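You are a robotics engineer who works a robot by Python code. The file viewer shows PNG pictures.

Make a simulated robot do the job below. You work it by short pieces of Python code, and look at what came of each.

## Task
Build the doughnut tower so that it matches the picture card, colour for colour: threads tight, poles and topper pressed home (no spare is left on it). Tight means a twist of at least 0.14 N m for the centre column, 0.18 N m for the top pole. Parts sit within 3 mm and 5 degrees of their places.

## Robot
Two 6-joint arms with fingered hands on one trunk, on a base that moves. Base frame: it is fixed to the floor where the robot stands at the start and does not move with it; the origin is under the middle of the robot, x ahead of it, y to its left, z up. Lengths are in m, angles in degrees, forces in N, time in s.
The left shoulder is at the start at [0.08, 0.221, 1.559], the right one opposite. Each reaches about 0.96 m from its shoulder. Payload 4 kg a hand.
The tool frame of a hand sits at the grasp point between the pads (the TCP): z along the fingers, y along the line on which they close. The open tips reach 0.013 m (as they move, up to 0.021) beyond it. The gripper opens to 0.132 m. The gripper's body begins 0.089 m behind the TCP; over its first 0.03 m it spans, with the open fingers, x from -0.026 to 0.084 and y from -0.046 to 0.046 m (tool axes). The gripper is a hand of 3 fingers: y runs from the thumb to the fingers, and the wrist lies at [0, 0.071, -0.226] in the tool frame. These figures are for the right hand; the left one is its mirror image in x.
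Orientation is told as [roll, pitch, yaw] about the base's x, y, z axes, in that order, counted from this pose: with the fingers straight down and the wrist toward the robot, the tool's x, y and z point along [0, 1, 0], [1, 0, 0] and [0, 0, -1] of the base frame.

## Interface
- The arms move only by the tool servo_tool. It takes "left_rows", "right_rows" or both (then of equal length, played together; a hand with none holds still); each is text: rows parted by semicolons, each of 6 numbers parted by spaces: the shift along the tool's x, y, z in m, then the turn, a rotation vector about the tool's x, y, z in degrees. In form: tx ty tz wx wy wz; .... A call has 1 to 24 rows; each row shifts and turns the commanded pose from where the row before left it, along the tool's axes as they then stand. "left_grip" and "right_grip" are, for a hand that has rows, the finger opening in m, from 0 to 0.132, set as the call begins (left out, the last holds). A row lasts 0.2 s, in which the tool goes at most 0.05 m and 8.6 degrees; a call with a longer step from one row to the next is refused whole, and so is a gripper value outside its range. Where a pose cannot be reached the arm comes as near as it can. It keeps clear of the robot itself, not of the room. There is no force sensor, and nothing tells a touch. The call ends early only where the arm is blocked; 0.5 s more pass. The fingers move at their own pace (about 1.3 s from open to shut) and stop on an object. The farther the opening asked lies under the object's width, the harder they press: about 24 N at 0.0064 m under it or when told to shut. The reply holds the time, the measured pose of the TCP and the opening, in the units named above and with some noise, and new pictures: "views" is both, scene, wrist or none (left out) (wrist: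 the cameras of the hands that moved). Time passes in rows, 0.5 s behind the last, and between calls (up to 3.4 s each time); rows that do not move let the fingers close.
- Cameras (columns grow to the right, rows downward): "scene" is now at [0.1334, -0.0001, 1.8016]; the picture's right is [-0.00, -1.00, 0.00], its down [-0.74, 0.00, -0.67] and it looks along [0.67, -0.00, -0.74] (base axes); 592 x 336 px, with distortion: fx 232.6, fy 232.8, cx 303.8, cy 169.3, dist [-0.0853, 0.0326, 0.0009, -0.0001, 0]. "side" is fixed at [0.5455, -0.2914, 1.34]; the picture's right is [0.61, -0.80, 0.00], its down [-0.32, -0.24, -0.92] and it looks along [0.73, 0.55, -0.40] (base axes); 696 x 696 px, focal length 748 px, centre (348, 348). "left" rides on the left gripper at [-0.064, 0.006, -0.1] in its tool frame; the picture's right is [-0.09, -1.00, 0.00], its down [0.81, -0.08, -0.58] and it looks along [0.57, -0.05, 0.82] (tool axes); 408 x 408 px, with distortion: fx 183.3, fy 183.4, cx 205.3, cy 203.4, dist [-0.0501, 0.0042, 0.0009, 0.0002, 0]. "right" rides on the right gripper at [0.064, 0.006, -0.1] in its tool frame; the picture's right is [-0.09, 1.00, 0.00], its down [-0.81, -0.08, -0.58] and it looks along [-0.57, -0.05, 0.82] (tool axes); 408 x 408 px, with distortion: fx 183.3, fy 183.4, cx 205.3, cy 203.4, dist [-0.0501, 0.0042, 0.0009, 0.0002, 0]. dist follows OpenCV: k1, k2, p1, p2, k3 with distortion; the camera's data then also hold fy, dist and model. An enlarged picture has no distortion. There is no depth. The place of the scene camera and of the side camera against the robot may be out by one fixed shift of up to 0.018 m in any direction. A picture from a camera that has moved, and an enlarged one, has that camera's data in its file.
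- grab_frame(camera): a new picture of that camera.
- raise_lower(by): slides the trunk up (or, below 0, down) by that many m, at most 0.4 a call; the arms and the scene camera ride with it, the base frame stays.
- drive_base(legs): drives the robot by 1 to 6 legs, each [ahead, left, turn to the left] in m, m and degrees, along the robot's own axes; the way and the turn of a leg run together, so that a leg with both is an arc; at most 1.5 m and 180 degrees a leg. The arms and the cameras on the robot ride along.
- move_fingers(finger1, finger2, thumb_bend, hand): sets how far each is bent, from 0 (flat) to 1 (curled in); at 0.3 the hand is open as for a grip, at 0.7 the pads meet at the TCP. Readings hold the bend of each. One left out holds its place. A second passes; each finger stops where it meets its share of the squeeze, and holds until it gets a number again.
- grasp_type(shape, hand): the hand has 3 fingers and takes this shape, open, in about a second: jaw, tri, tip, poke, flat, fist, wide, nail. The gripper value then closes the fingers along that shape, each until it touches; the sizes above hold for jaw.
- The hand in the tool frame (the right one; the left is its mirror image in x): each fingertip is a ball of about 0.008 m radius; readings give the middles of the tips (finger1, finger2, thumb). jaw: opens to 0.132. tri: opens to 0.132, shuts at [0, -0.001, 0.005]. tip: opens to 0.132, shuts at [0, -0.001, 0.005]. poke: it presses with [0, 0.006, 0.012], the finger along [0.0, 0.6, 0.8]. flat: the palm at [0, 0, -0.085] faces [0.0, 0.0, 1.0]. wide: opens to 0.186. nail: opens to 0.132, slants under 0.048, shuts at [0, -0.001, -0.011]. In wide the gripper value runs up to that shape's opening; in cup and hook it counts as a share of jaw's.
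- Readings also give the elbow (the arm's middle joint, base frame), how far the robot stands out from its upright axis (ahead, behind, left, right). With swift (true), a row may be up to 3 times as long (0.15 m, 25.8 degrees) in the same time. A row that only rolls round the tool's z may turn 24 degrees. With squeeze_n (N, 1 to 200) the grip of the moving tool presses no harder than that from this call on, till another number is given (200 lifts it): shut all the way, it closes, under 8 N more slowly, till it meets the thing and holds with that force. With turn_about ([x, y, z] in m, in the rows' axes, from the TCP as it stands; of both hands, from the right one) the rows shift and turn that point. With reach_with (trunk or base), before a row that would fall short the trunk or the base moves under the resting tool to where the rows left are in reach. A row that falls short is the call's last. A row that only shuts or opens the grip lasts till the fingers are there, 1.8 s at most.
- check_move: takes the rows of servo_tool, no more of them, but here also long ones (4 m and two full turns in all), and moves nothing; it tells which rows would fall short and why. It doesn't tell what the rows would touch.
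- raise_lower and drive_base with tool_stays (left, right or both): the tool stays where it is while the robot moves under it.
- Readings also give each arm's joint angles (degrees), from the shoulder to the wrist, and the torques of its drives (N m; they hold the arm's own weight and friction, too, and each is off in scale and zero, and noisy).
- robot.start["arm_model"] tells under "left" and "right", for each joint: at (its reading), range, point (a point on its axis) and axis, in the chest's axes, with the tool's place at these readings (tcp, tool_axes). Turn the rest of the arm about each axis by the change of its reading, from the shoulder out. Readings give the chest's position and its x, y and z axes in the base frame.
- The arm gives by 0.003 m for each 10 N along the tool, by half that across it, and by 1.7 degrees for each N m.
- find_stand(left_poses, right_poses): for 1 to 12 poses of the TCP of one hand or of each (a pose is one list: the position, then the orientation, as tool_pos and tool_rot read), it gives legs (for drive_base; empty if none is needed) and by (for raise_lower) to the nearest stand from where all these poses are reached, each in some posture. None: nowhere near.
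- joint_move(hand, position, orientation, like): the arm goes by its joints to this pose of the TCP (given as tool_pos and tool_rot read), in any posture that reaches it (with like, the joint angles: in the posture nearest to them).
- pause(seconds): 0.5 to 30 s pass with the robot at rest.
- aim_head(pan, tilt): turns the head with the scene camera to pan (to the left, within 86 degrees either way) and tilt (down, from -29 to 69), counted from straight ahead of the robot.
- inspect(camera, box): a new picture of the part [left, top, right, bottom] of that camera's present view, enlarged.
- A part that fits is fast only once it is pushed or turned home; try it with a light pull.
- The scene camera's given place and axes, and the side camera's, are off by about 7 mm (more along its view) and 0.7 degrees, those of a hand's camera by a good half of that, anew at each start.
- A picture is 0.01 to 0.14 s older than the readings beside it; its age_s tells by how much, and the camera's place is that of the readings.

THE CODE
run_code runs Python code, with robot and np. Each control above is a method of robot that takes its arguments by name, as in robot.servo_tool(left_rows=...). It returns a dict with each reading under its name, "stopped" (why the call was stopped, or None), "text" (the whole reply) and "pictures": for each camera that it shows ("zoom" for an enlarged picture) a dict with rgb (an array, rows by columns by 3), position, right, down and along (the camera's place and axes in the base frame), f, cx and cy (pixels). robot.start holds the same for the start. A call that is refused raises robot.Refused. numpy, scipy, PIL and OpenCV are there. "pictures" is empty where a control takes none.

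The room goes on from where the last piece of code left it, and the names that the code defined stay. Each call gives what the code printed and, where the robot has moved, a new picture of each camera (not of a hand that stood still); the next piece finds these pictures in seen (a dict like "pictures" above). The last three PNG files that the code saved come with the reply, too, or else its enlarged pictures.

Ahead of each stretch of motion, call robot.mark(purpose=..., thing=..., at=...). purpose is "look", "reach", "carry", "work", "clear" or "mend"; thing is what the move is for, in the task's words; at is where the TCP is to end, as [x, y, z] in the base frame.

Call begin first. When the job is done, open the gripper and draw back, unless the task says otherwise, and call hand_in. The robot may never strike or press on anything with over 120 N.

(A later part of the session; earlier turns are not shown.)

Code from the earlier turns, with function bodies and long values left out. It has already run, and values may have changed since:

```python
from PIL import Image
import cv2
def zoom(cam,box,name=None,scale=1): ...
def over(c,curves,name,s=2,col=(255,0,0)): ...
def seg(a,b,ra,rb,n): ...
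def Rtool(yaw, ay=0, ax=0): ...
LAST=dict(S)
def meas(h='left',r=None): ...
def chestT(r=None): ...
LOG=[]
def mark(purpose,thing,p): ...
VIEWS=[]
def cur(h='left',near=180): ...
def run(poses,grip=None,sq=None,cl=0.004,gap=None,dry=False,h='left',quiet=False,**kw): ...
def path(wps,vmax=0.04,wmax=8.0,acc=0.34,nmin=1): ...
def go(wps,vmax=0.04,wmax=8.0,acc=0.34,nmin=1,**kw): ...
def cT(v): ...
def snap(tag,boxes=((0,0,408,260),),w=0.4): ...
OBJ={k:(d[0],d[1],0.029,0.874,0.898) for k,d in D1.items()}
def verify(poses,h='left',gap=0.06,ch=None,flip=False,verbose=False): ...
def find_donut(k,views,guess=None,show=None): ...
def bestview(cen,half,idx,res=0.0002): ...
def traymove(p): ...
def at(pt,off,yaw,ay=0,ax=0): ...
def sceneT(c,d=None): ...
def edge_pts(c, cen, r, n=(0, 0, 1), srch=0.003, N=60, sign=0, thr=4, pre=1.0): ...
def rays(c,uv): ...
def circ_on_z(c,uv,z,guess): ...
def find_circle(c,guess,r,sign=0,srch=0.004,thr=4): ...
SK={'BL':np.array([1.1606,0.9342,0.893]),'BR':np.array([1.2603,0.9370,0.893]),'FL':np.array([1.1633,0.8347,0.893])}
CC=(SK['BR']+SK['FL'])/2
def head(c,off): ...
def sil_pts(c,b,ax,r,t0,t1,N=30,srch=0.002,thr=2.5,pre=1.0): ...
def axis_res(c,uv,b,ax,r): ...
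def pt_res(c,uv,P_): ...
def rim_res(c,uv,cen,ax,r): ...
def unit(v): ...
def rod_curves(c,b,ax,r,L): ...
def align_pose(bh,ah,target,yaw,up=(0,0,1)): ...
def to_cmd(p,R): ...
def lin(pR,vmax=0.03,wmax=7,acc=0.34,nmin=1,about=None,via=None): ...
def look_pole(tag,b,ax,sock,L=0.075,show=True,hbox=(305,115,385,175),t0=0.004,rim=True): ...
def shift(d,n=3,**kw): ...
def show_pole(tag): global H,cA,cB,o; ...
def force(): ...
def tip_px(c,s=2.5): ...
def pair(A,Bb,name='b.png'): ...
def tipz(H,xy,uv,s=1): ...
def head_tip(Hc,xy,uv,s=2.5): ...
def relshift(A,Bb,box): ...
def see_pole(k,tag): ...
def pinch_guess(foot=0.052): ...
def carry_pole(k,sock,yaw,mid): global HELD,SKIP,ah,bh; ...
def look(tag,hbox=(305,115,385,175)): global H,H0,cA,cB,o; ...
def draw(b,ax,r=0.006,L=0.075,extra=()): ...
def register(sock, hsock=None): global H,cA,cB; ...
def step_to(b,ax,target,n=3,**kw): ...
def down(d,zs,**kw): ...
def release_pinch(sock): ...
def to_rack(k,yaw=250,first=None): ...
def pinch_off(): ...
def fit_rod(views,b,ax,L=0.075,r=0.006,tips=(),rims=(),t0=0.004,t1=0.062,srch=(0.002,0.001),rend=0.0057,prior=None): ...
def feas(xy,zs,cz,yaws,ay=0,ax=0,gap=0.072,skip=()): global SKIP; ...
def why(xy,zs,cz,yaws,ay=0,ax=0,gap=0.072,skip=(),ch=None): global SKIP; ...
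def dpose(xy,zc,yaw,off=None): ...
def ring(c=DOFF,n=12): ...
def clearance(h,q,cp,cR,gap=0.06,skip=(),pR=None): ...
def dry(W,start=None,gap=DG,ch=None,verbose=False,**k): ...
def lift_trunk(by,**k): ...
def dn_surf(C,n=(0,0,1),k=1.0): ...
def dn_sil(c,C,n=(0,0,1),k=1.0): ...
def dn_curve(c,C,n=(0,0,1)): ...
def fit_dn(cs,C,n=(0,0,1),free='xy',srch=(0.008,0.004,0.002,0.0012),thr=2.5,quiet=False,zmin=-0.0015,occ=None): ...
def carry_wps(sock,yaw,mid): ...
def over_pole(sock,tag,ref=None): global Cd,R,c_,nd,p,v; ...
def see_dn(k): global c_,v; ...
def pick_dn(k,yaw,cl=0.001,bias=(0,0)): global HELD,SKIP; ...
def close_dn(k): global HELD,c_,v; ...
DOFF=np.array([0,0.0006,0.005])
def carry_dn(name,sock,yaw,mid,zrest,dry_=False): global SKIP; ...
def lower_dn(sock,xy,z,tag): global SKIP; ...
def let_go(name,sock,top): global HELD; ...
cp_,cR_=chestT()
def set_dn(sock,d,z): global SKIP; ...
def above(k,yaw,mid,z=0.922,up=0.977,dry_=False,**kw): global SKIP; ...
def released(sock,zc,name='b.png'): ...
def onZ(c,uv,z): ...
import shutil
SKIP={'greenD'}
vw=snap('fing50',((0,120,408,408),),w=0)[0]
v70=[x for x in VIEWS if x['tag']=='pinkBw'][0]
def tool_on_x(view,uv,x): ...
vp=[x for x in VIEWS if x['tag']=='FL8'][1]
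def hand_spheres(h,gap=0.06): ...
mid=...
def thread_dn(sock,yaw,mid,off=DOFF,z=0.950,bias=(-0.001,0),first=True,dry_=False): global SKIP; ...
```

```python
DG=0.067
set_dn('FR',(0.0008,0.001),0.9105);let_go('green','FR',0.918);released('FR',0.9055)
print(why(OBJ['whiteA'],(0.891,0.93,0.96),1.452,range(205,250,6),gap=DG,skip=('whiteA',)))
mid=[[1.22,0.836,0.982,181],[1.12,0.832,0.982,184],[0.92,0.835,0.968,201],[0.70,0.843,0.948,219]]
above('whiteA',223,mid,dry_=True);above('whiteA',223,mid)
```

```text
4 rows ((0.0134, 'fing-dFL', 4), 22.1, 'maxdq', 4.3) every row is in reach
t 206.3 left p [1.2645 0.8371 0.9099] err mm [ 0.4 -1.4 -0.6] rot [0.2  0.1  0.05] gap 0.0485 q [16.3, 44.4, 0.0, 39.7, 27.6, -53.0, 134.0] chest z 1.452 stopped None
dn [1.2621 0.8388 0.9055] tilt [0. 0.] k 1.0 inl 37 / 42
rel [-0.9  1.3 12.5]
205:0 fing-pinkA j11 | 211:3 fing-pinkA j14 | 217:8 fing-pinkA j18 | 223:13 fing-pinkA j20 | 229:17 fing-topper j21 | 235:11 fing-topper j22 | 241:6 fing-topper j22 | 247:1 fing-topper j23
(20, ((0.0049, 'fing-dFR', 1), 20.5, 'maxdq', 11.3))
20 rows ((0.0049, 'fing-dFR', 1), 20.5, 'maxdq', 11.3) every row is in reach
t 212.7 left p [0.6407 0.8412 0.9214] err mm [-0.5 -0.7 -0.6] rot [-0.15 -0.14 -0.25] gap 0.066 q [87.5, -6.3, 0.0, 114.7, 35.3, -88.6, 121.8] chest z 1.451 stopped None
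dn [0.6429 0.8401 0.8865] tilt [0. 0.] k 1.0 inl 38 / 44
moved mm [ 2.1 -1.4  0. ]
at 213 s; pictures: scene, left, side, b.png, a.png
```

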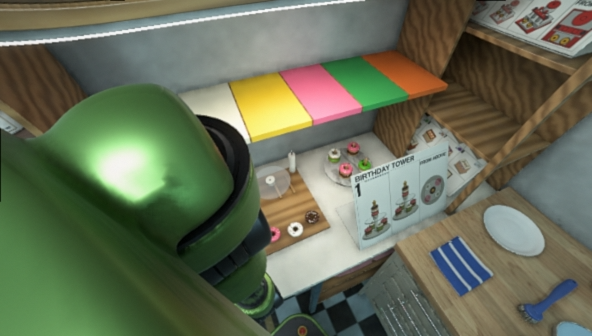

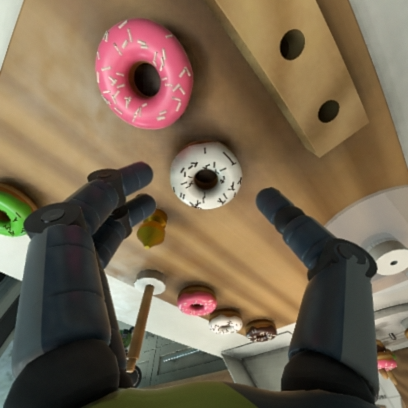

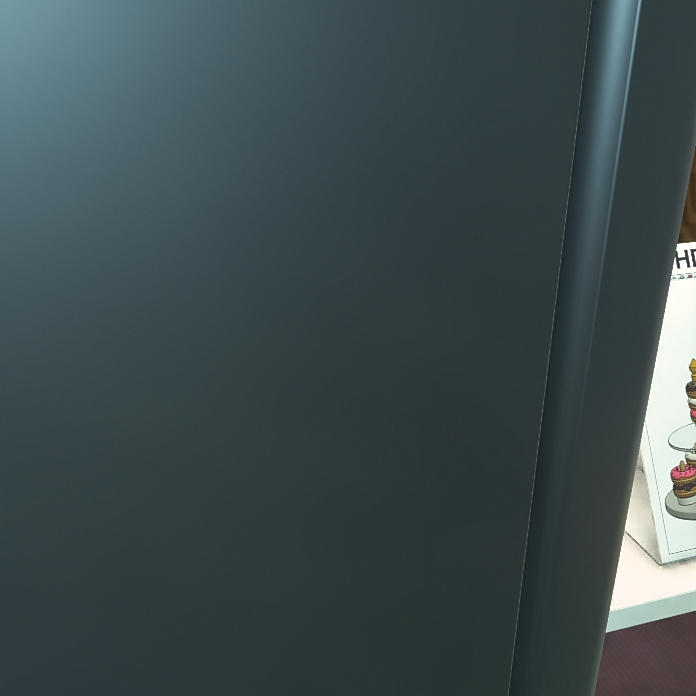

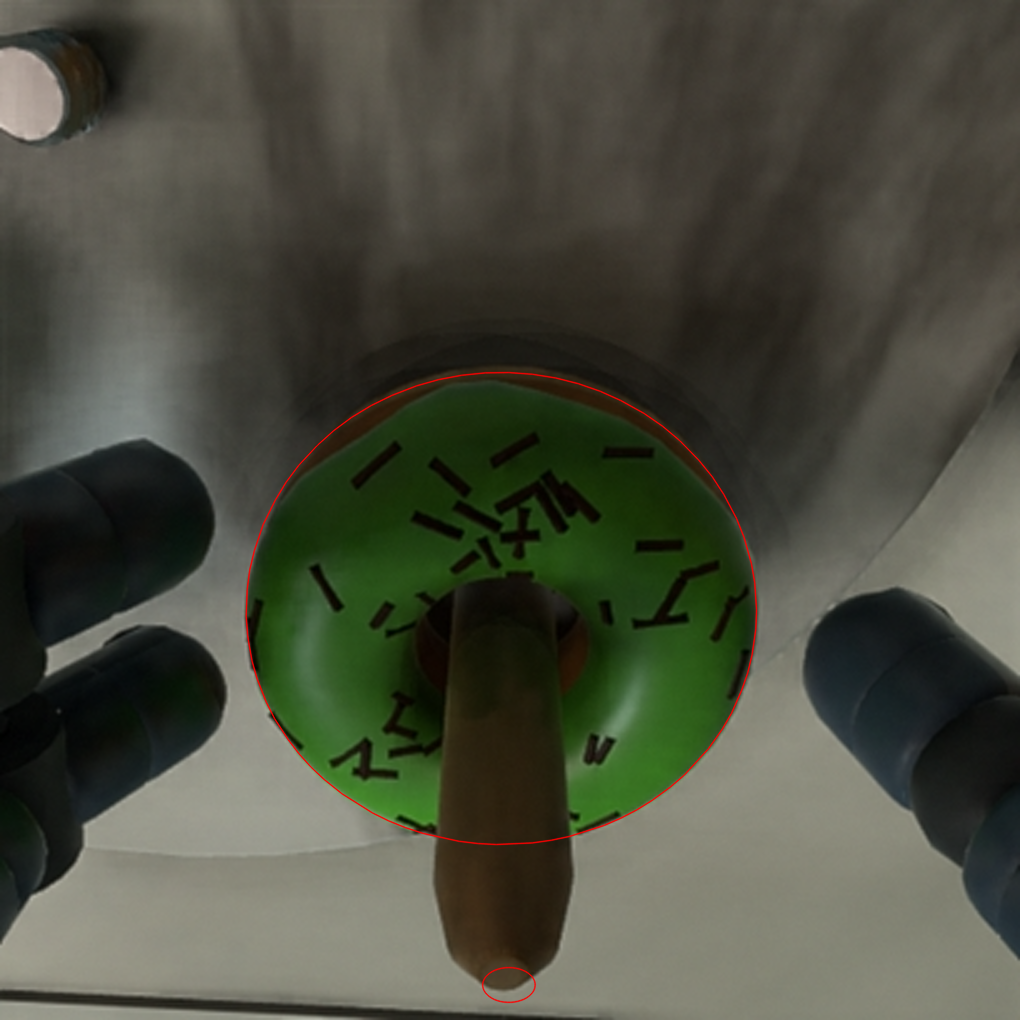

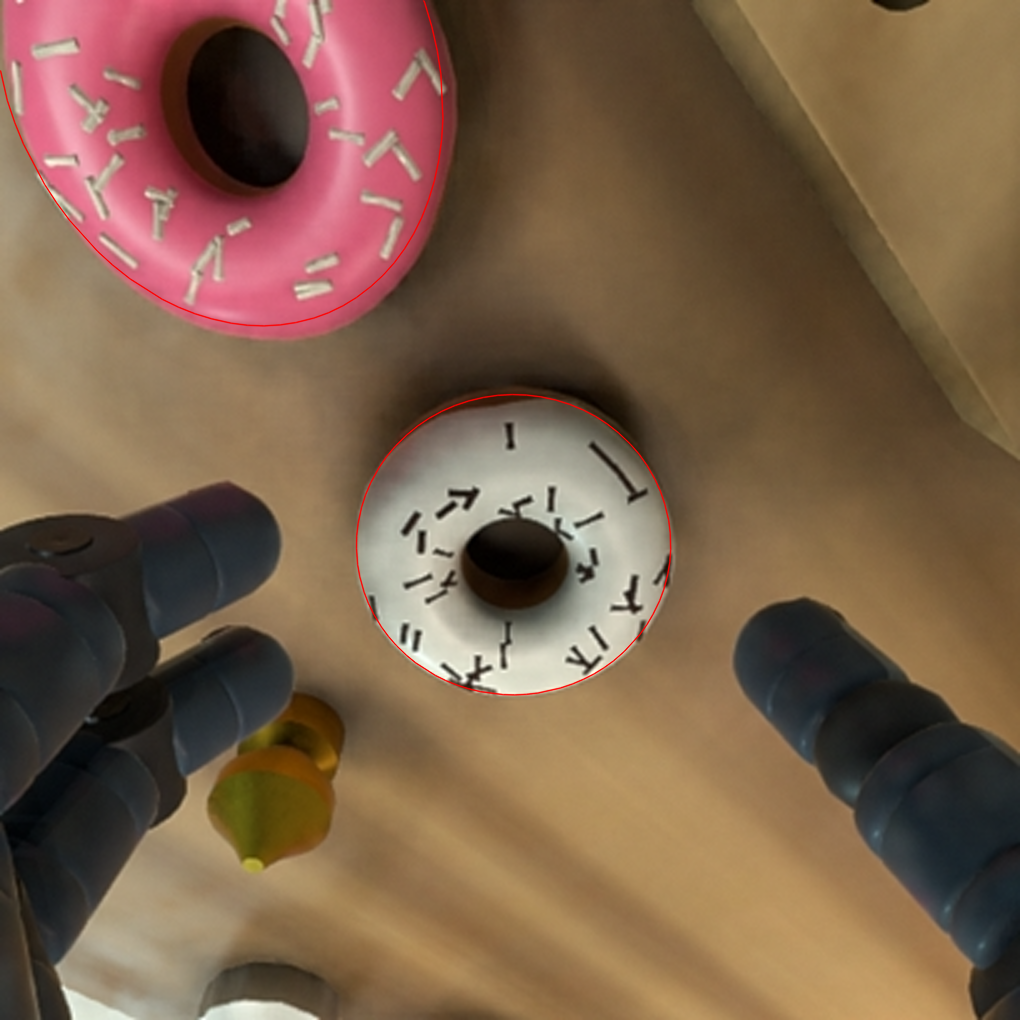

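```python
pick_dn('whiteA',224);close_dn('whiteA');zg=meas()[0][2];assert 0.047<LAST['left_finger_gap']<0.054;print(zg)
shutil.copy('a.png','b.png')
mid=[[0.675,0.84,0.95,221],[0.92,0.835,0.977,201],[1.14,0.833,0.985,183],[1.235,0.837,0.984,180]]
mark('carry','white doughnut',dpose(SK['FR'],0.929,180)[:3])
thread_dn('FR',180,mid,off=np.array([0,0.0008,0.005]),bias=(0,0.0006))
```

```text
4 rows ((0.0051, 'fing-whiteA', 3), 21.1, 'maxdq', 1.8) every row is in reach
t 214.1 left p [0.6436 0.8393 0.8898] err mm [-0.  -1.6 -0.7] rot [-0.21 -0.07 -0.15] gap 0.066 q [86.9, -7.7, 0.0, 110.8, 35.0, -83.3, 120.1] chest z 1.451 stopped None
t 215.4 left p [0.6435 0.8391 0.8902] err mm [-0.2 -1.7 -0.3] rot [-0.21 -0.07 -0.15] gap 0.0507 q [86.9, -7.7, 0.0, 110.9, 34.9, -83.3, 120.1] chest z 1.451 stopped None
tips [[-0.0126, 0.0343, 0.0049], [0.0118, 0.0328, 0.0046], [-0.0002, -0.034, 0.0035]] [0.54, 0.55, 0.54]
close time 1.3000000000000114
0.8902
19 ((0.0106, 'held-poleFR', 18), 21.3, 'maxdq', 10.0)
23 rows ((0.0128, 'held-poleFL', 16), 21.3, 'maxdq', 10.0) every row is in reach
t 220.5 left p [1.2633 0.8373 0.9496] err mm [-0.5 -0.8 -0.4] rot [ 0.1  -0.   -0.05] gap 0.047 q [16.4, 42.4, 0.0, 50.1, 25.3, -60.5, 138.2] chest z 1.452 stopped None
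dn [1.2644 0.8375 0.9446] tilt [-0.  -0.1] k 1.0 inl 17 / 29
in hand [-0.0002 -0.0011  0.005 ] gap 0.047
BL [-1.6 -3.4] 0.0223 6.0
BR [-0.1 -1.4] 0.0221 9.0
FL [ 1.6 -1.7] 0.022 17.0
FR [-0.6 -0.1] 0.0216 10.0
dn - pole [ 1.4  0.  51.6]
at 221 s; pictures: scene, left, side, b.png, a.png
```

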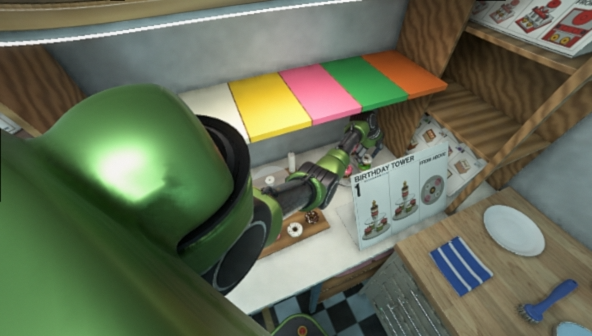

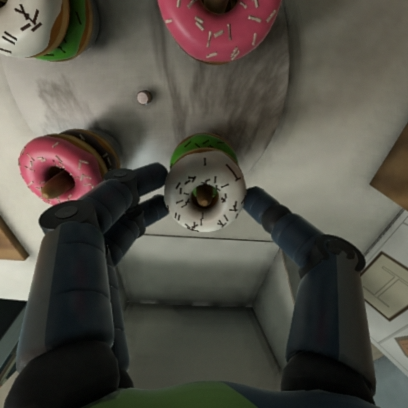

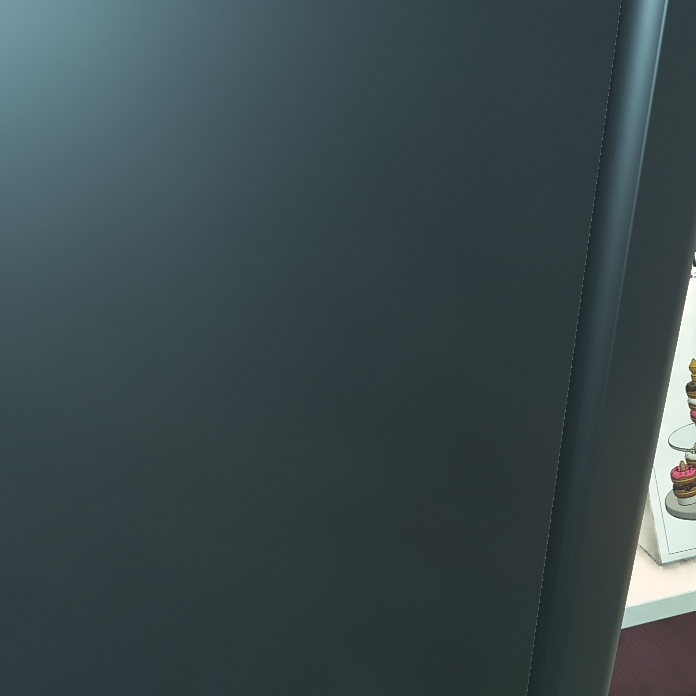

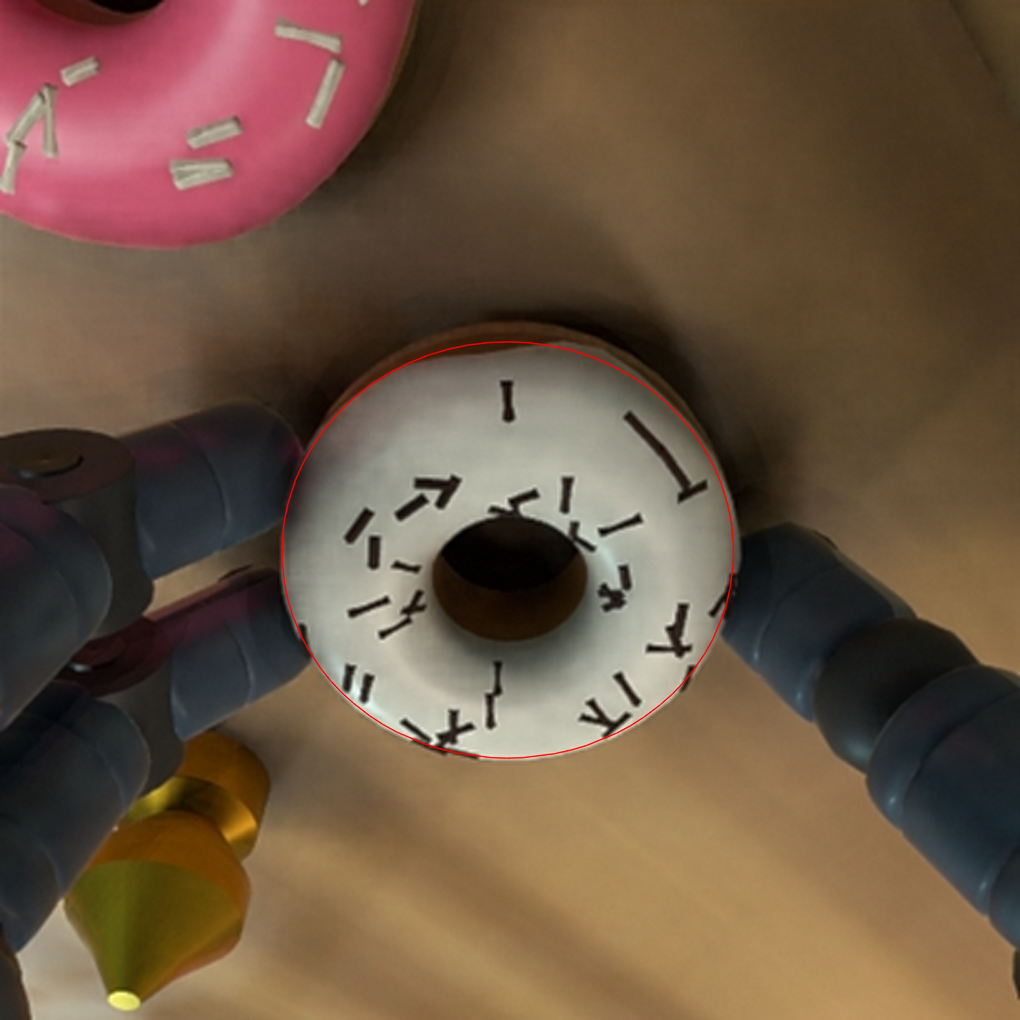

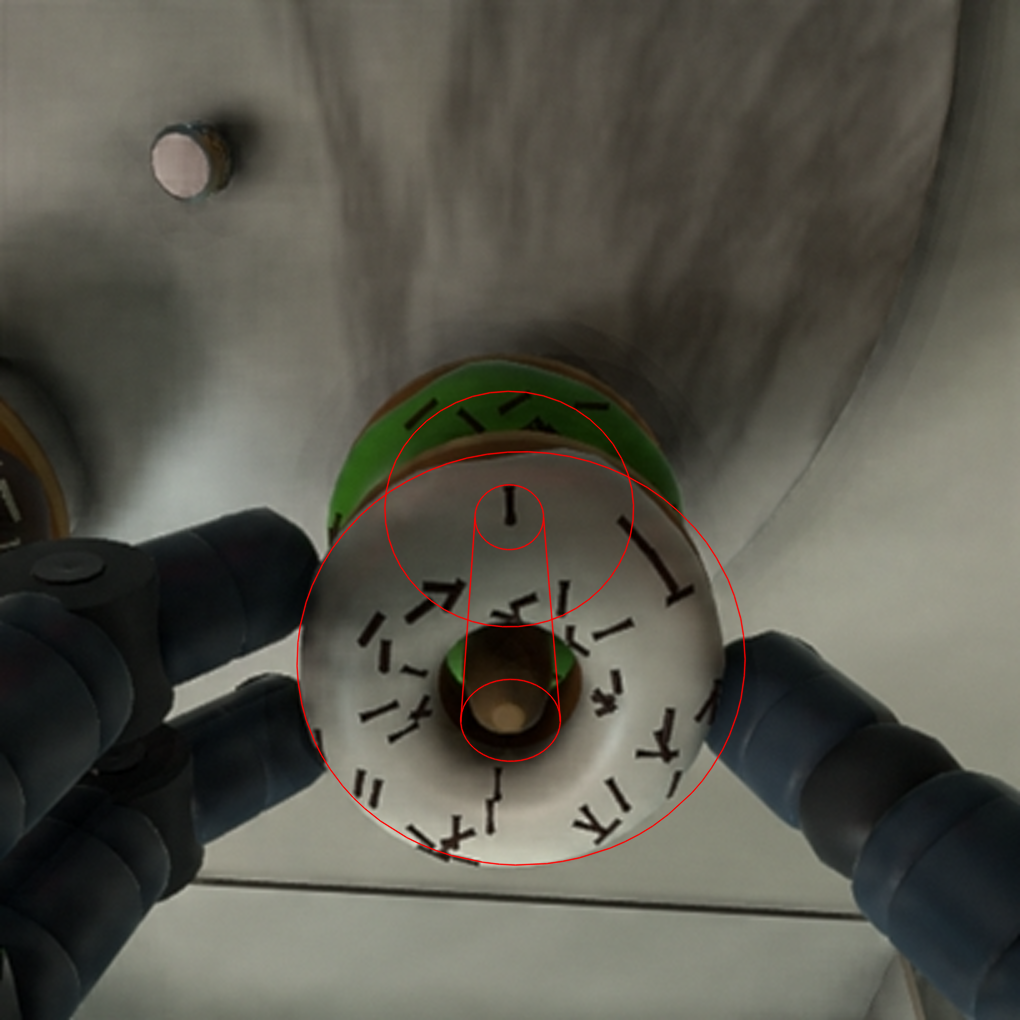

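```python
set_dn('FR',(-0.0003,-0.001),0.933);let_go('white','FR',0.942);released('FR',0.929)
vs=snap('stud',((120,70,170,120),),w=0)[0];Image.fromarray(cv2.resize(np.asarray(vs['rgb']).astype(np.uint8),None,fx=2,fy=2,interpolation=cv2.INTER_CUBIC)).save('a.png')
zoom('scene',(270,140,315,190),'c.png',2)
```

```text
2 rows ((0.0187, 'fing-dFL', 2), 30.4, 'maxdq', 1.6) every row is in reach
t 221.7 left p [1.2631 0.8366 0.9325] err mm [-0.4 -0.5 -0.5] rot [ 0.1  -0.   -0.05] gap 0.0465 q [16.3, 42.7, 0.0, 46.7, 26.1, -57.7, 136.8] chest z 1.452 stopped None
dn [1.2625 0.8392 0.929 ] tilt [0. 0.] k 1.0 inl 40 / 45
rel [-0.5  1.7 36. ]
at 223 s; pictures: scene, left, side, b.png, a.png, c.png
```

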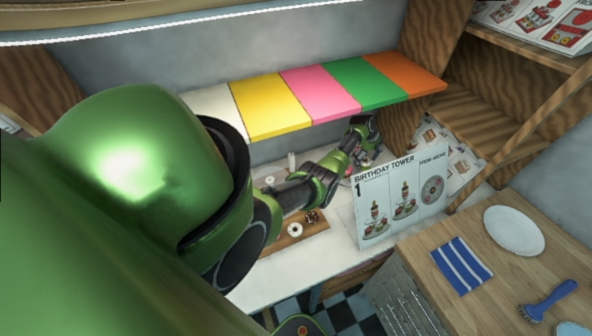

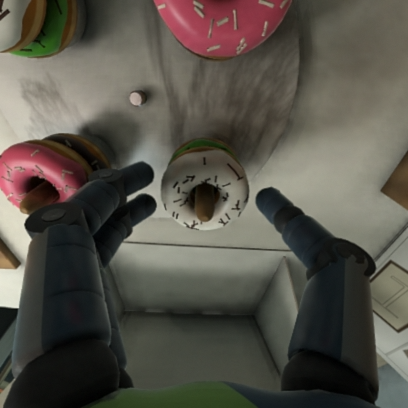

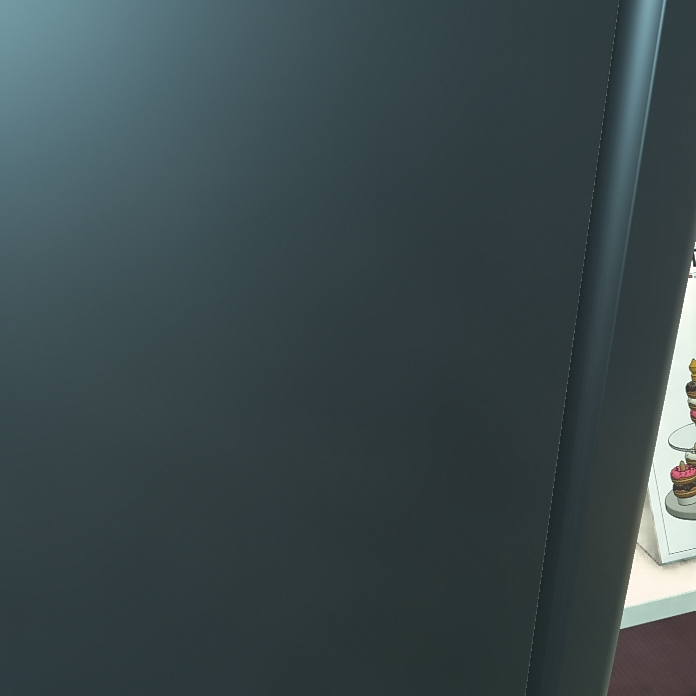

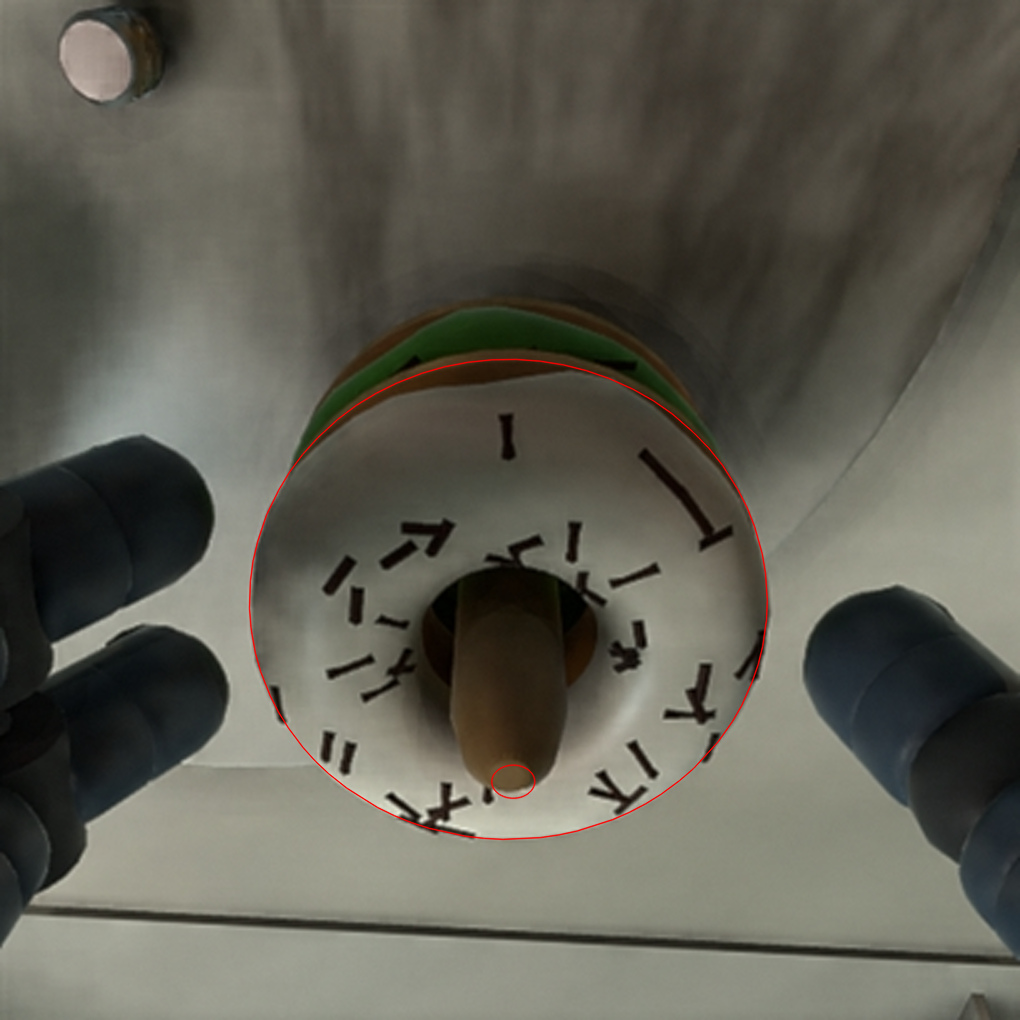

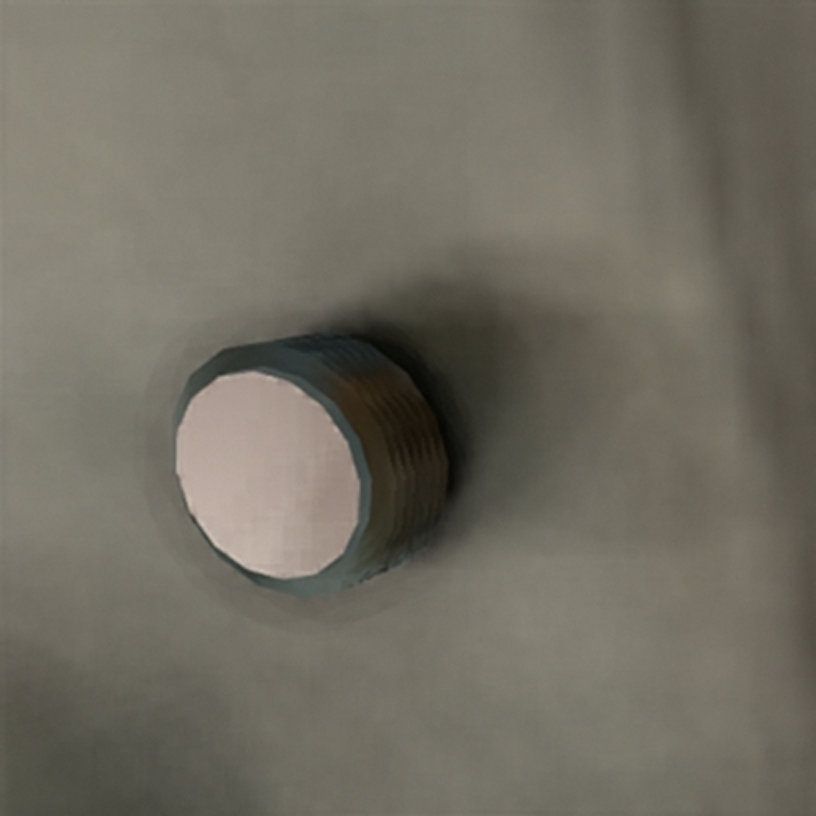

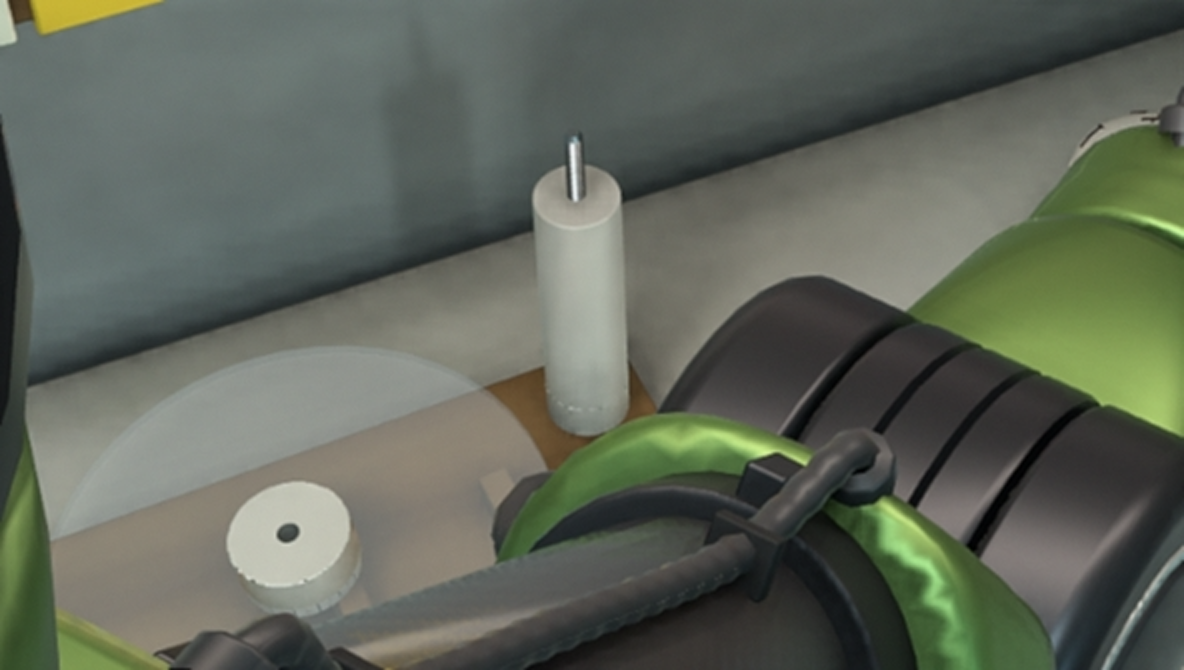

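```python
def rng_ok(pt,off,cz,ay=0,ax=0,gap=0.04,yaws=range(-130,232,5),ch=None,skip=('marble',),cl=0.005,jm_=3,det=False):
    global SKIP
    old=SKIP;SKIP=set(skip);ok=[];c_=ch or (np.r_[cp_[:2],cz],cR_);info={}
    for y in yaws:
        w=at(pt,off,y,ay,ax);v=verify([(np.array(w[:3]),Rtool(*w[3:]))],gap=gap,ch=c_);info[y]=v
        ok.append(not isinstance(v,str) and v[0][0]>cl and v[1]>jm_)
    SKIP=old;ys=list(yaws);runs=[];s=None
    for i,o_ in enumerate(ok+[False]):
        if o_ and s is None: s=i
        if not o_ and s is not None:
            w=lambda j:(info[ys[j]] if isinstance(info[ys[j]],str) else (info[ys[j]][0][:2],info[ys[j]][1])) if 0<=j<len(ys) else None
            runs.append((ys[s],ys[i-1])+((w(s-1),w(i)) if det else ()));s=None
    return runs
HELD=None;cp_,cR_=chestT();COFF=np.array([0,0.0018,0.005])
for cz in(1.28,1.32,1.36,1.40,1.452):
    for ax_ in(0,6,12,17):
        print(cz,ax_,rng_ok([*CC[:2],0.962],COFF,cz,ax=ax_,det=True))
tq=np.array([l['left_joint torques'] for l in LOG[-30:]]);print(tq[:,4:].round(2).T)
```

```text
1.28 0 [(-130, -95, None, ((0.0036, 'fore1-card'), 22.3)), (120, 205, ((0.0157, 'fing-dBL'), 1.8), ((0.0159, 'fing-dFL'), -0.7)), (230, 230, ((0.0152, 'fing-dBR'), -1.1), None)]
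1.28 6 [(-130, -100, None, ((0.0028, 'fore1-card'), 26.5)), (120, 205, ((0.0135, 'fing-dBL'), 2.7), ((0.0138, 'fing-dFL'), -0.5)), (230, 230, ((0.0159, 'fing-dFL'), -0.9), None)]
1.28 12 [(-130, -110, None, ((0.0047, 'fore1-card'), 28.5)), (115, 205, 'no ik at row 1', ((0.012, 'fing-dFL'), -0.1)), (230, 230, ((0.0144, 'fing-dFL'), -0.6), None)]
1.28 17 [(-130, -110, None, ((0.0029, 'fore1-card'), 29.8)), (125, 205, ((0.0031, 'wrist-wall'), 6.0), ((0.0109, 'fing-dFL'), 0.3)), (230, 230, ((0.0128, 'fing-dFL'), -0.2), None)]
1.32 0 [(-130, -105, None, ((0.0037, 'fore1-card'), 29.9)), (-35, -25, ((0.004, 'fore1-card'), 6.0), 'no ik at row 1'), (100, 205, 'no ik at row 1', ((0.0159, 'fing-dFL'), -0.2)), (230, 230, ((0.0152, 'fing-dBR'), -0.6), None)]
1.32 6 [(-130, -110, None, ((0.0016, 'fore1-card'), 29.9)), (-40, -35, ((-0.0061, 'fore1-card'), 8.3), 'no ik at row 1'), (110, 205, 'no ik at row 1', ((0.0138, 'fing-dFL'), 0.1)), (230, 230, ((0.0159, 'fing-dFL'), -0.3), None)]
1.32 12 [(-130, -115, None, ((0.0033, 'fore1-card'), 26.5)), (120, 205, 'no ik at row 1', ((0.012, 'fing-dFL'), 0.6)), (230, 230, ((0.0144, 'fing-dFL'), 0.1), None)]
1.32 17 [(-130, -115, None, ((-0.0004, 'fore1-card'), 28.1)), (-45, -45, ((-0.0158, 'fore1-card'), 11.1), 'no ik at row 1'), (125, 205, ((0.0045, 'wrist-wall'), 5.4), ((0.0109, 'fing-dFL'), 1.1)), (230, 230, ((0.0128, 'fing-dFL'), 0.6), None)]
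1.36 0 [(-130, -115, None, ((0.0042, 'fore1-card'), 26.1)), (-55, -35, ((0.001, 'fore1-card'), 17.9), ((0.0159, 'fing-dBL'), 2.7)), (115, 205, ((0.0017, 'elbow-shelf'), 10.2), ((0.0159, 'fing-dFL'), 0.4)), (230, 230, ((0.0152, 'fing-dBR'), -0.1), None)]
1.36 6 [(-130, -115, None, ((0.0014, 'fore1-card'), 27.5)), (-50, -40, ((0.0003, 'fore1-card'), 16.1), 'no ik at row 1'), (120, 205, ((-0.0183, 'elbow-shelf'), 5.0), ((0.0138, 'fing-dFL'), 0.8)), (230, 230, ((0.0159, 'fing-dFL'), 0.3), None)]
1.36 12 [(-130, -120, None, ((0.0018, 'fore1-card'), 24.0)), (-50, -50, ((-0.0044, 'fore1-card'), 16.4), ((0.0143, 'fing-dFR'), 2.8)), (125, 205, 'no ik at row 1', ((0.012, 'fing-dFL'), 1.4)), (230, 230, ((0.0144, 'fing-dFL'), 0.9), None)]
1.36 17 [(-130, -120, None, ((0.0027, 'fore2-card'), 26.0)), (-50, -50, ((-0.0049, 'fore1-card'), 16.7), 'no ik at row 1'), (130, 205, ((-0.0063, 'elbow-shelf'), 7.4), ((0.0109, 'fing-dFL'), 2.1)), (230, 230, ((0.0128, 'fing-dFL'), 1.6), None)]
1.4 0 [(-130, -110, None, ((0.005, 'fore1-card'), 33.6)), (-85, -40, ((0.0036, 'fore1-card'), 35.4), 'no ik at row 1'), (125, 205, ((-0.0061, 'elbow-shelf'), 12.9), ((0.0159, 'fing-dFL'), 1.0)), (230, 230, ((0.0152, 'fing-dBR'), 0.5), None)]
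1.4 6 [(-130, -120, None, ((0.0014, 'fore1-card'), 24.7)), (-65, -50, ((-0.0004, 'fore1-card'), 27.1), 'no ik at row 1'), (130, 205, ((-0.0086, 'elbow-shelf'), 12.1), ((0.0138, 'fing-dFL'), 1.5)), (230, 230, ((0.0159, 'fing-dFL'), 1.0), None)]
1.4 12 [(-130, -120, None, ((-0.0024, 'fore1-card'), 26.9)), (-60, -55, ((-0.0008, 'fore1-card'), 25.0), 'no ik at row 1'), (135, 205, ((-0.0056, 'elbow-shelf'), 14.2), ((0.012, 'fing-dFL'), 2.4)), (230, 230, ((0.0144, 'fing-dFL'), 1.8), None)]
1.4 17 [(-130, -125, None, ((0.002, 'fore2-card'), 23.2)), (-60, -55, ((-0.008, 'fore1-card'), 25.1), 'no ik at row 1'), (135, 210, ((-0.0274, 'elbow-shelf'), 4.5), ((0.0115, 'fing-dFL'), -4.0)), (230, 230, ((0.0128, 'fing-dFL'), 2.7), None)]
1.452 0 [(-130, -55, None, 'no ik at row 1'), (145, 205, ((0.0042, 'fore1-shelf'), 18.6), ((0.0159, 'fing-dFL'), 1.9)), (230, 230, ((0.0152, 'fing-dBR'), 1.4), None)]
1.452 6 [(-130, -60, None, 'no ik at row 1'), (145, 205, ((-0.0015, 'elbow-shelf'), 17.6), ((0.0138, 'fing-dFL'), 2.7)), (230, 230, ((0.0159, 'fing-dFL'), 2.1), None)]
1.452 12 [(-130, -120, None, ((0.0011, 'fore1-card'), 31.4)), (-80, -65, ((-0.0009, 'fore1-card'), 38.3), 'no ik at row 1'), (145, 210, ((-0.0109, 'elbow-shelf'), 14.6), ((0.0125, 'fing-dFL'), -3.8)), (225, 230, ((0.0133, 'fing-dFL'), -4.5), None)]
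1.452 17 [(-130, -125, None, ((0.0009, 'fore2-card'), 27.9)), (-70, -65, ((0.0017, 'fore1-card'), 28.7), 'no ik at row 1'), (145, 210, ((-0.0213, 'elbow-shelf'), 9.5), ((0.0115, 'fing-dFL'), -3.3)), (225, 230, ((0.012, 'fing-dFL'), -4.1), None)]
[[ 0.07  0.28  0.26  0.12  0.25  0.15  0.13  0.34  0.17 -0.01  0.17  0.08  0.29  0.22  0.34  0.    0.14  0.06  0.15  0.28  0.12  0.02  0.22  0.08  0.2   0.28
   0.29 -0.01  0.13  0.2 ]
 [ 0.3   0.32  0.33  0.23  0.37  0.22  0.31  0.34  0.25  0.24  0.39  0.34  0.27  0.26  0.16  0.3   0.45  0.32  0.25  0.33  0.14  0.19  0.36  0.27  0.19  0.15
   0.19  0.44  0.29  0.32]
 [-0.11 -0.2  -0.21 -0.1  -0.21 -0.1  -0.11 -0.19 -0.15 -0.12 -0.2  -0.12 -0.19 -0.12 -0.14 -0.09 -0.16 -0.17 -0.11 -0.22 -0.11 -0.09 -0.2  -0.11 -0.07 -0.15
  -0.14 -0.28 -0.12 -0.15]]
at 223 s; pictures: none, as the robot has not moved
```

```python
for cz in(1.30,1.33,1.36,1.40):
    for ax_ in(-6,-12,-17,-22):
        print(cz,ax_,rng_ok([*CC[:2],0.955],COFF,cz,ax=ax_,det=True))
```

```text
1.3 -6 [(-130, -85, None, ((0.0044, 'fore1-card'), 19.8)), (115, 205, ((0.0116, 'fing-dFR'), 2.0), ((0.0091, 'fing-dBR'), -0.5)), (230, 230, ((0.0074, 'fing-dBR'), -0.9), None)]
1.3 -12 [(-130, -40, None, ((0.006, 'fing-dBL'), 1.8)), (115, 205, ((0.0097, 'fing-dFR'), 1.6), ((0.0071, 'fing-dBR'), -0.6)), (230, 230, ((0.0057, 'fing-dBR'), -1.0), None)]
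1.3 -17 [(-115, -65, ((0.0042, 'fing-dBR'), 13.2), ((0.0048, 'fing-dBL'), 11.6)), (115, 115, ((0.0078, 'fing-dFR'), 1.6), ((0.0048, 'fing-dFR'), 5.5)), (155, 205, ((0.0041, 'fing-dFR'), 17.0), ((0.0048, 'fing-dBR'), -0.6))]
1.3 -22 [(-105, -70, ((0.0046, 'fing-dBR'), 22.5), ((0.004, 'fing-dBL'), 13.7)), (165, 200, ((0.0045, 'fing-dFR'), 20.8), ((0.004, 'fing-dBR'), 4.1))]
1.33 -6 [(-130, -95, None, ((0.0045, 'fore1-card'), 26.7)), (-50, -30, ((0.0045, 'fore1-card'), 13.1), ((0.0094, 'fing-dBL'), 2.5)), (105, 205, ((0.0129, 'fing-dBL'), 2.4), ((0.0091, 'fing-dBR'), -0.2)), (230, 230, ((0.0074, 'fing-dBR'), -0.6), None)]
1.33 -12 [(-130, -30, None, ((0.0075, 'fing-dBL'), 1.6)), (105, 205, ((0.0137, 'fing-dFR'), 1.4), ((0.0071, 'fing-dBR'), -0.3)), (230, 230, ((0.0057, 'fing-dBR'), -0.8), None)]
1.33 -17 [(-115, -65, ((0.0042, 'fing-dBR'), 13.8), ((0.0048, 'fing-dBL'), 15.1)), (105, 115, ((0.0121, 'fing-dFR'), 1.3), ((0.0048, 'fing-dFR'), 9.0)), (155, 205, ((0.0041, 'fing-dFR'), 20.6), ((0.0048, 'fing-dBR'), -0.4))]
1.33 -22 [(-105, -70, ((0.0046, 'fing-dBR'), 23.1), ((0.004, 'fing-dBL'), 17.5)), (105, 110, ((0.0104, 'fing-dFR'), 1.6), ((0.004, 'fing-dFR'), 7.4)), (165, 200, ((0.0045, 'fing-dFR'), 24.7), ((0.004, 'fing-dBR'), 4.4))]
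1.36 -6 [(-130, -15, None, 'no ik at row 1'), (95, 205, ((-0.006, 'elbow-shelf'), 5.1), ((0.0091, 'fing-dBR'), 0.1)), (230, 230, ((0.0074, 'fing-dBR'), -0.3), None)]
1.36 -12 [(-130, -20, None, ((0.0103, 'fing-dBL'), 2.4)), (95, 205, ((0.0161, 'fing-dBR'), 2.2), ((0.0071, 'fing-dBR'), -0.1)), (230, 230, ((0.0057, 'fing-dBR'), -0.5), None)]
1.36 -17 [(-115, -65, ((0.0042, 'fing-dBR'), 14.4), ((0.0048, 'fing-dBL'), 19.1)), (-25, -20, ((0.0041, 'fing-dBL'), 7.3), ((0.0084, 'fing-dBL'), 1.8)), (95, 115, ((0.0157, 'fing-dFL'), 1.7), ((0.0048, 'fing-dFR'), 13.0)), (155, 205, ((0.0041, 'fing-dFR'), 24.6), ((0.0048, 'fing-dBR'), -0.2))]
1.36 -22 [(-105, -70, ((0.0046, 'fing-dBR'), 17.8), ((0.004, 'fing-dBL'), 21.7)), (95, 110, ((0.0146, 'fing-dFL'), 2.0), ((0.004, 'fing-dFR'), 11.3)), (165, 200, ((0.0045, 'fing-dFR'), 23.3), ((0.004, 'fing-dBR'), 4.8))]
1.4 -6 [(-130, -35, None, ((0.0084, 'fing-dBL'), 2.1)), (115, 205, ((-0.0018, 'elbow-shelf'), 9.6), ((0.0091, 'fing-dBR'), 0.7)), (230, 230, ((0.0074, 'fing-dBR'), 0.2), None)]
1.4 -12 [(-130, 10, None, ((0.0033, 'fore1-shelf'), 5.5)), (70, 205, ((0.0024, 'fore1-shelf'), 5.7), ((0.0071, 'fing-dBR'), 0.4)), (230, 230, ((0.0057, 'fing-dBR'), -0.1), None)]
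1.4 -17 [(-115, -65, ((0.0042, 'fing-dBR'), 15.5), ((0.0048, 'fing-dBL'), 24.3)), (-25, 0, ((0.0041, 'fing-dBL'), 13.4), ((0.0146, 'fing-dFL'), 2.3)), (75, 115, ((0.0067, 'fing-dFL'), 2.2), ((0.0048, 'fing-dFR'), 19.0)), (155, 205, ((0.0041, 'fing-dFR'), 24.1), ((0.0048, 'fing-dBR'), 0.2))]
1.4 -22 [(-95, -70, ((0.0028, 'fore1-shelf'), 7.6), ((0.004, 'fing-dBL'), 20.3)), (-15, 0, ((0.0045, 'fing-dBL'), 9.8), ((0.0133, 'fing-dFL'), 2.2)), (75, 110, ((0.0046, 'fing-dFL'), 2.1), ((0.004, 'fing-dFR'), 17.5)), (165, 175, ((0.0045, 'fing-dFR'), 14.0), ((0.005, 'fore1-shelf'), 5.4))]
at 223 s; pictures: none, as the robot has not moved
```

```python
for cz in(1.33,1.34,1.35): print(cz,rng_ok([*CC[:2],0.96],COFF,cz,det=True,yaws=range(90,212,3)),rng_ok([*CC[:2],0.972],COFF,cz,det=False,yaws=range(90,212,3)))
for cz in(1.34,1.452):
    print(cz,why(OBJ['column'],(0.958,0.98),cz,range(160,235,10),gap=0.056,skip=('column','colstud')))
    print(cz,why([0.955,0.905],(0.958,0.98),cz,range(160,235,10),gap=0.056,skip=()))
```

```text
1.33 [(105, 207, ((0.0032, 'elbow-shelf'), 5.3), ((0.0143, 'fing-dFL'), -0.0))] [(102, 204)]
1.34 [(108, 207, ((0.0043, 'elbow-shelf'), 6.9), ((0.0143, 'fing-dFL'), 0.1))] [(105, 204)]
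1.35 [(111, 207, ((0.0046, 'elbow-shelf'), 8.7), ((0.0143, 'fing-dFL'), 0.2))] [(108, 207)]
1.34 160:2 cam-wall j2 | 170:0 cam-wall j7 | 180:-2 elbow-toppole j11 | 190:-7 elbow-toppole j15 | 200:-9 elbow-toppole j19 | 210:-8 elbow-toppole j18 | 220:-5 elbow-toppole j9 | 230:-1 elbow-toppole j0
1.34 160:-13 elbow-toppole j0 | 170:-14 elbow-toppole j4 | 180:-13 elbow-toppole j8 | 190:-10 elbow-toppole j12 | 200:-6 elbow-toppole j16 | 210:-3 elbow-toppole j14 | 220:1 elbow-toppole j6 | 230:6 elbow-toppole j-1
1.452 160:2 cam-wall j14 | 170:0 cam-wall j19 | 180:0 cam-wall j24 | 190:2 cam-wall j29 | 200:6 cam-wall j33 | 210:12 cam-wall j24 | 220:19 cam-wall j13 | 230:28 wrist-shelf j3
1.452 160:19 wrist-shelf j11 | 170:20 wrist-shelf j16 | 180:20 wrist-shelf j22 | 190:21 wrist-shelf j27 | 200:22 wrist-shelf j30 | 210:24 wrist-shelf j20 | 220:17 fing-column j10 | 230:9 fing-column j0
at 223 s; pictures: none, as the robot has not moved
```

```python
SKIP=set();c=cur(near=200);COL=np.array(OBJ['column'][:2]);yw=215;xd=Rtool(yw)[:,0]
g=at([*COL,0.953],COFF,yw);a=np.array(g[:3])+xd*0.045
W=[[c[0],c[1],0.963,c[3]],[c[0]-0.006,c[1]-0.001,0.978,c[3]],[1.20,0.85,0.982,186],[1.09,0.875,0.978,201],[a[0]+0.02,a[1]-0.012,0.962,212],[*a,yw]]
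print(dry(W,gap=DG));mark('reach','centre column',g[:3]);go(W,gap=DG,cl=0.003)
o=snap('col',((130,20,290,200),(0,0,408,408)),w=0.2);cA,cw=cT(o[0]),cT(o[1])
up=np.array([0,0,1.]);over(cA,rod_curves(cA,np.r_[COL,0.874],up,0.014,0.1035),'a.png',2.5);over(cw,rod_curves(cw,np.r_[COL,0.874],up,0.014,0.1035),'b.png',2.5)
```

```text
(11, ((0.005, 'fing-dFR', 1), 15.4, 'maxdq', 10.8))
11 rows ((0.005, 'fing-dFR', 1), 15.4, 'maxdq', 10.8) every row is in reach
t 225.6 left p [0.9869 0.9248 0.9591] err mm [-1.8 -2.5  1.1] rot [-0.08 -0.06 -0.25] gap 0.0668 q [40.0, 16.8, 0.0, 93.2, 16.0, -73.2, 156.3] chest z 1.452 stopped None
at 226 s; pictures: scene, left, side, a.png, b.png
```

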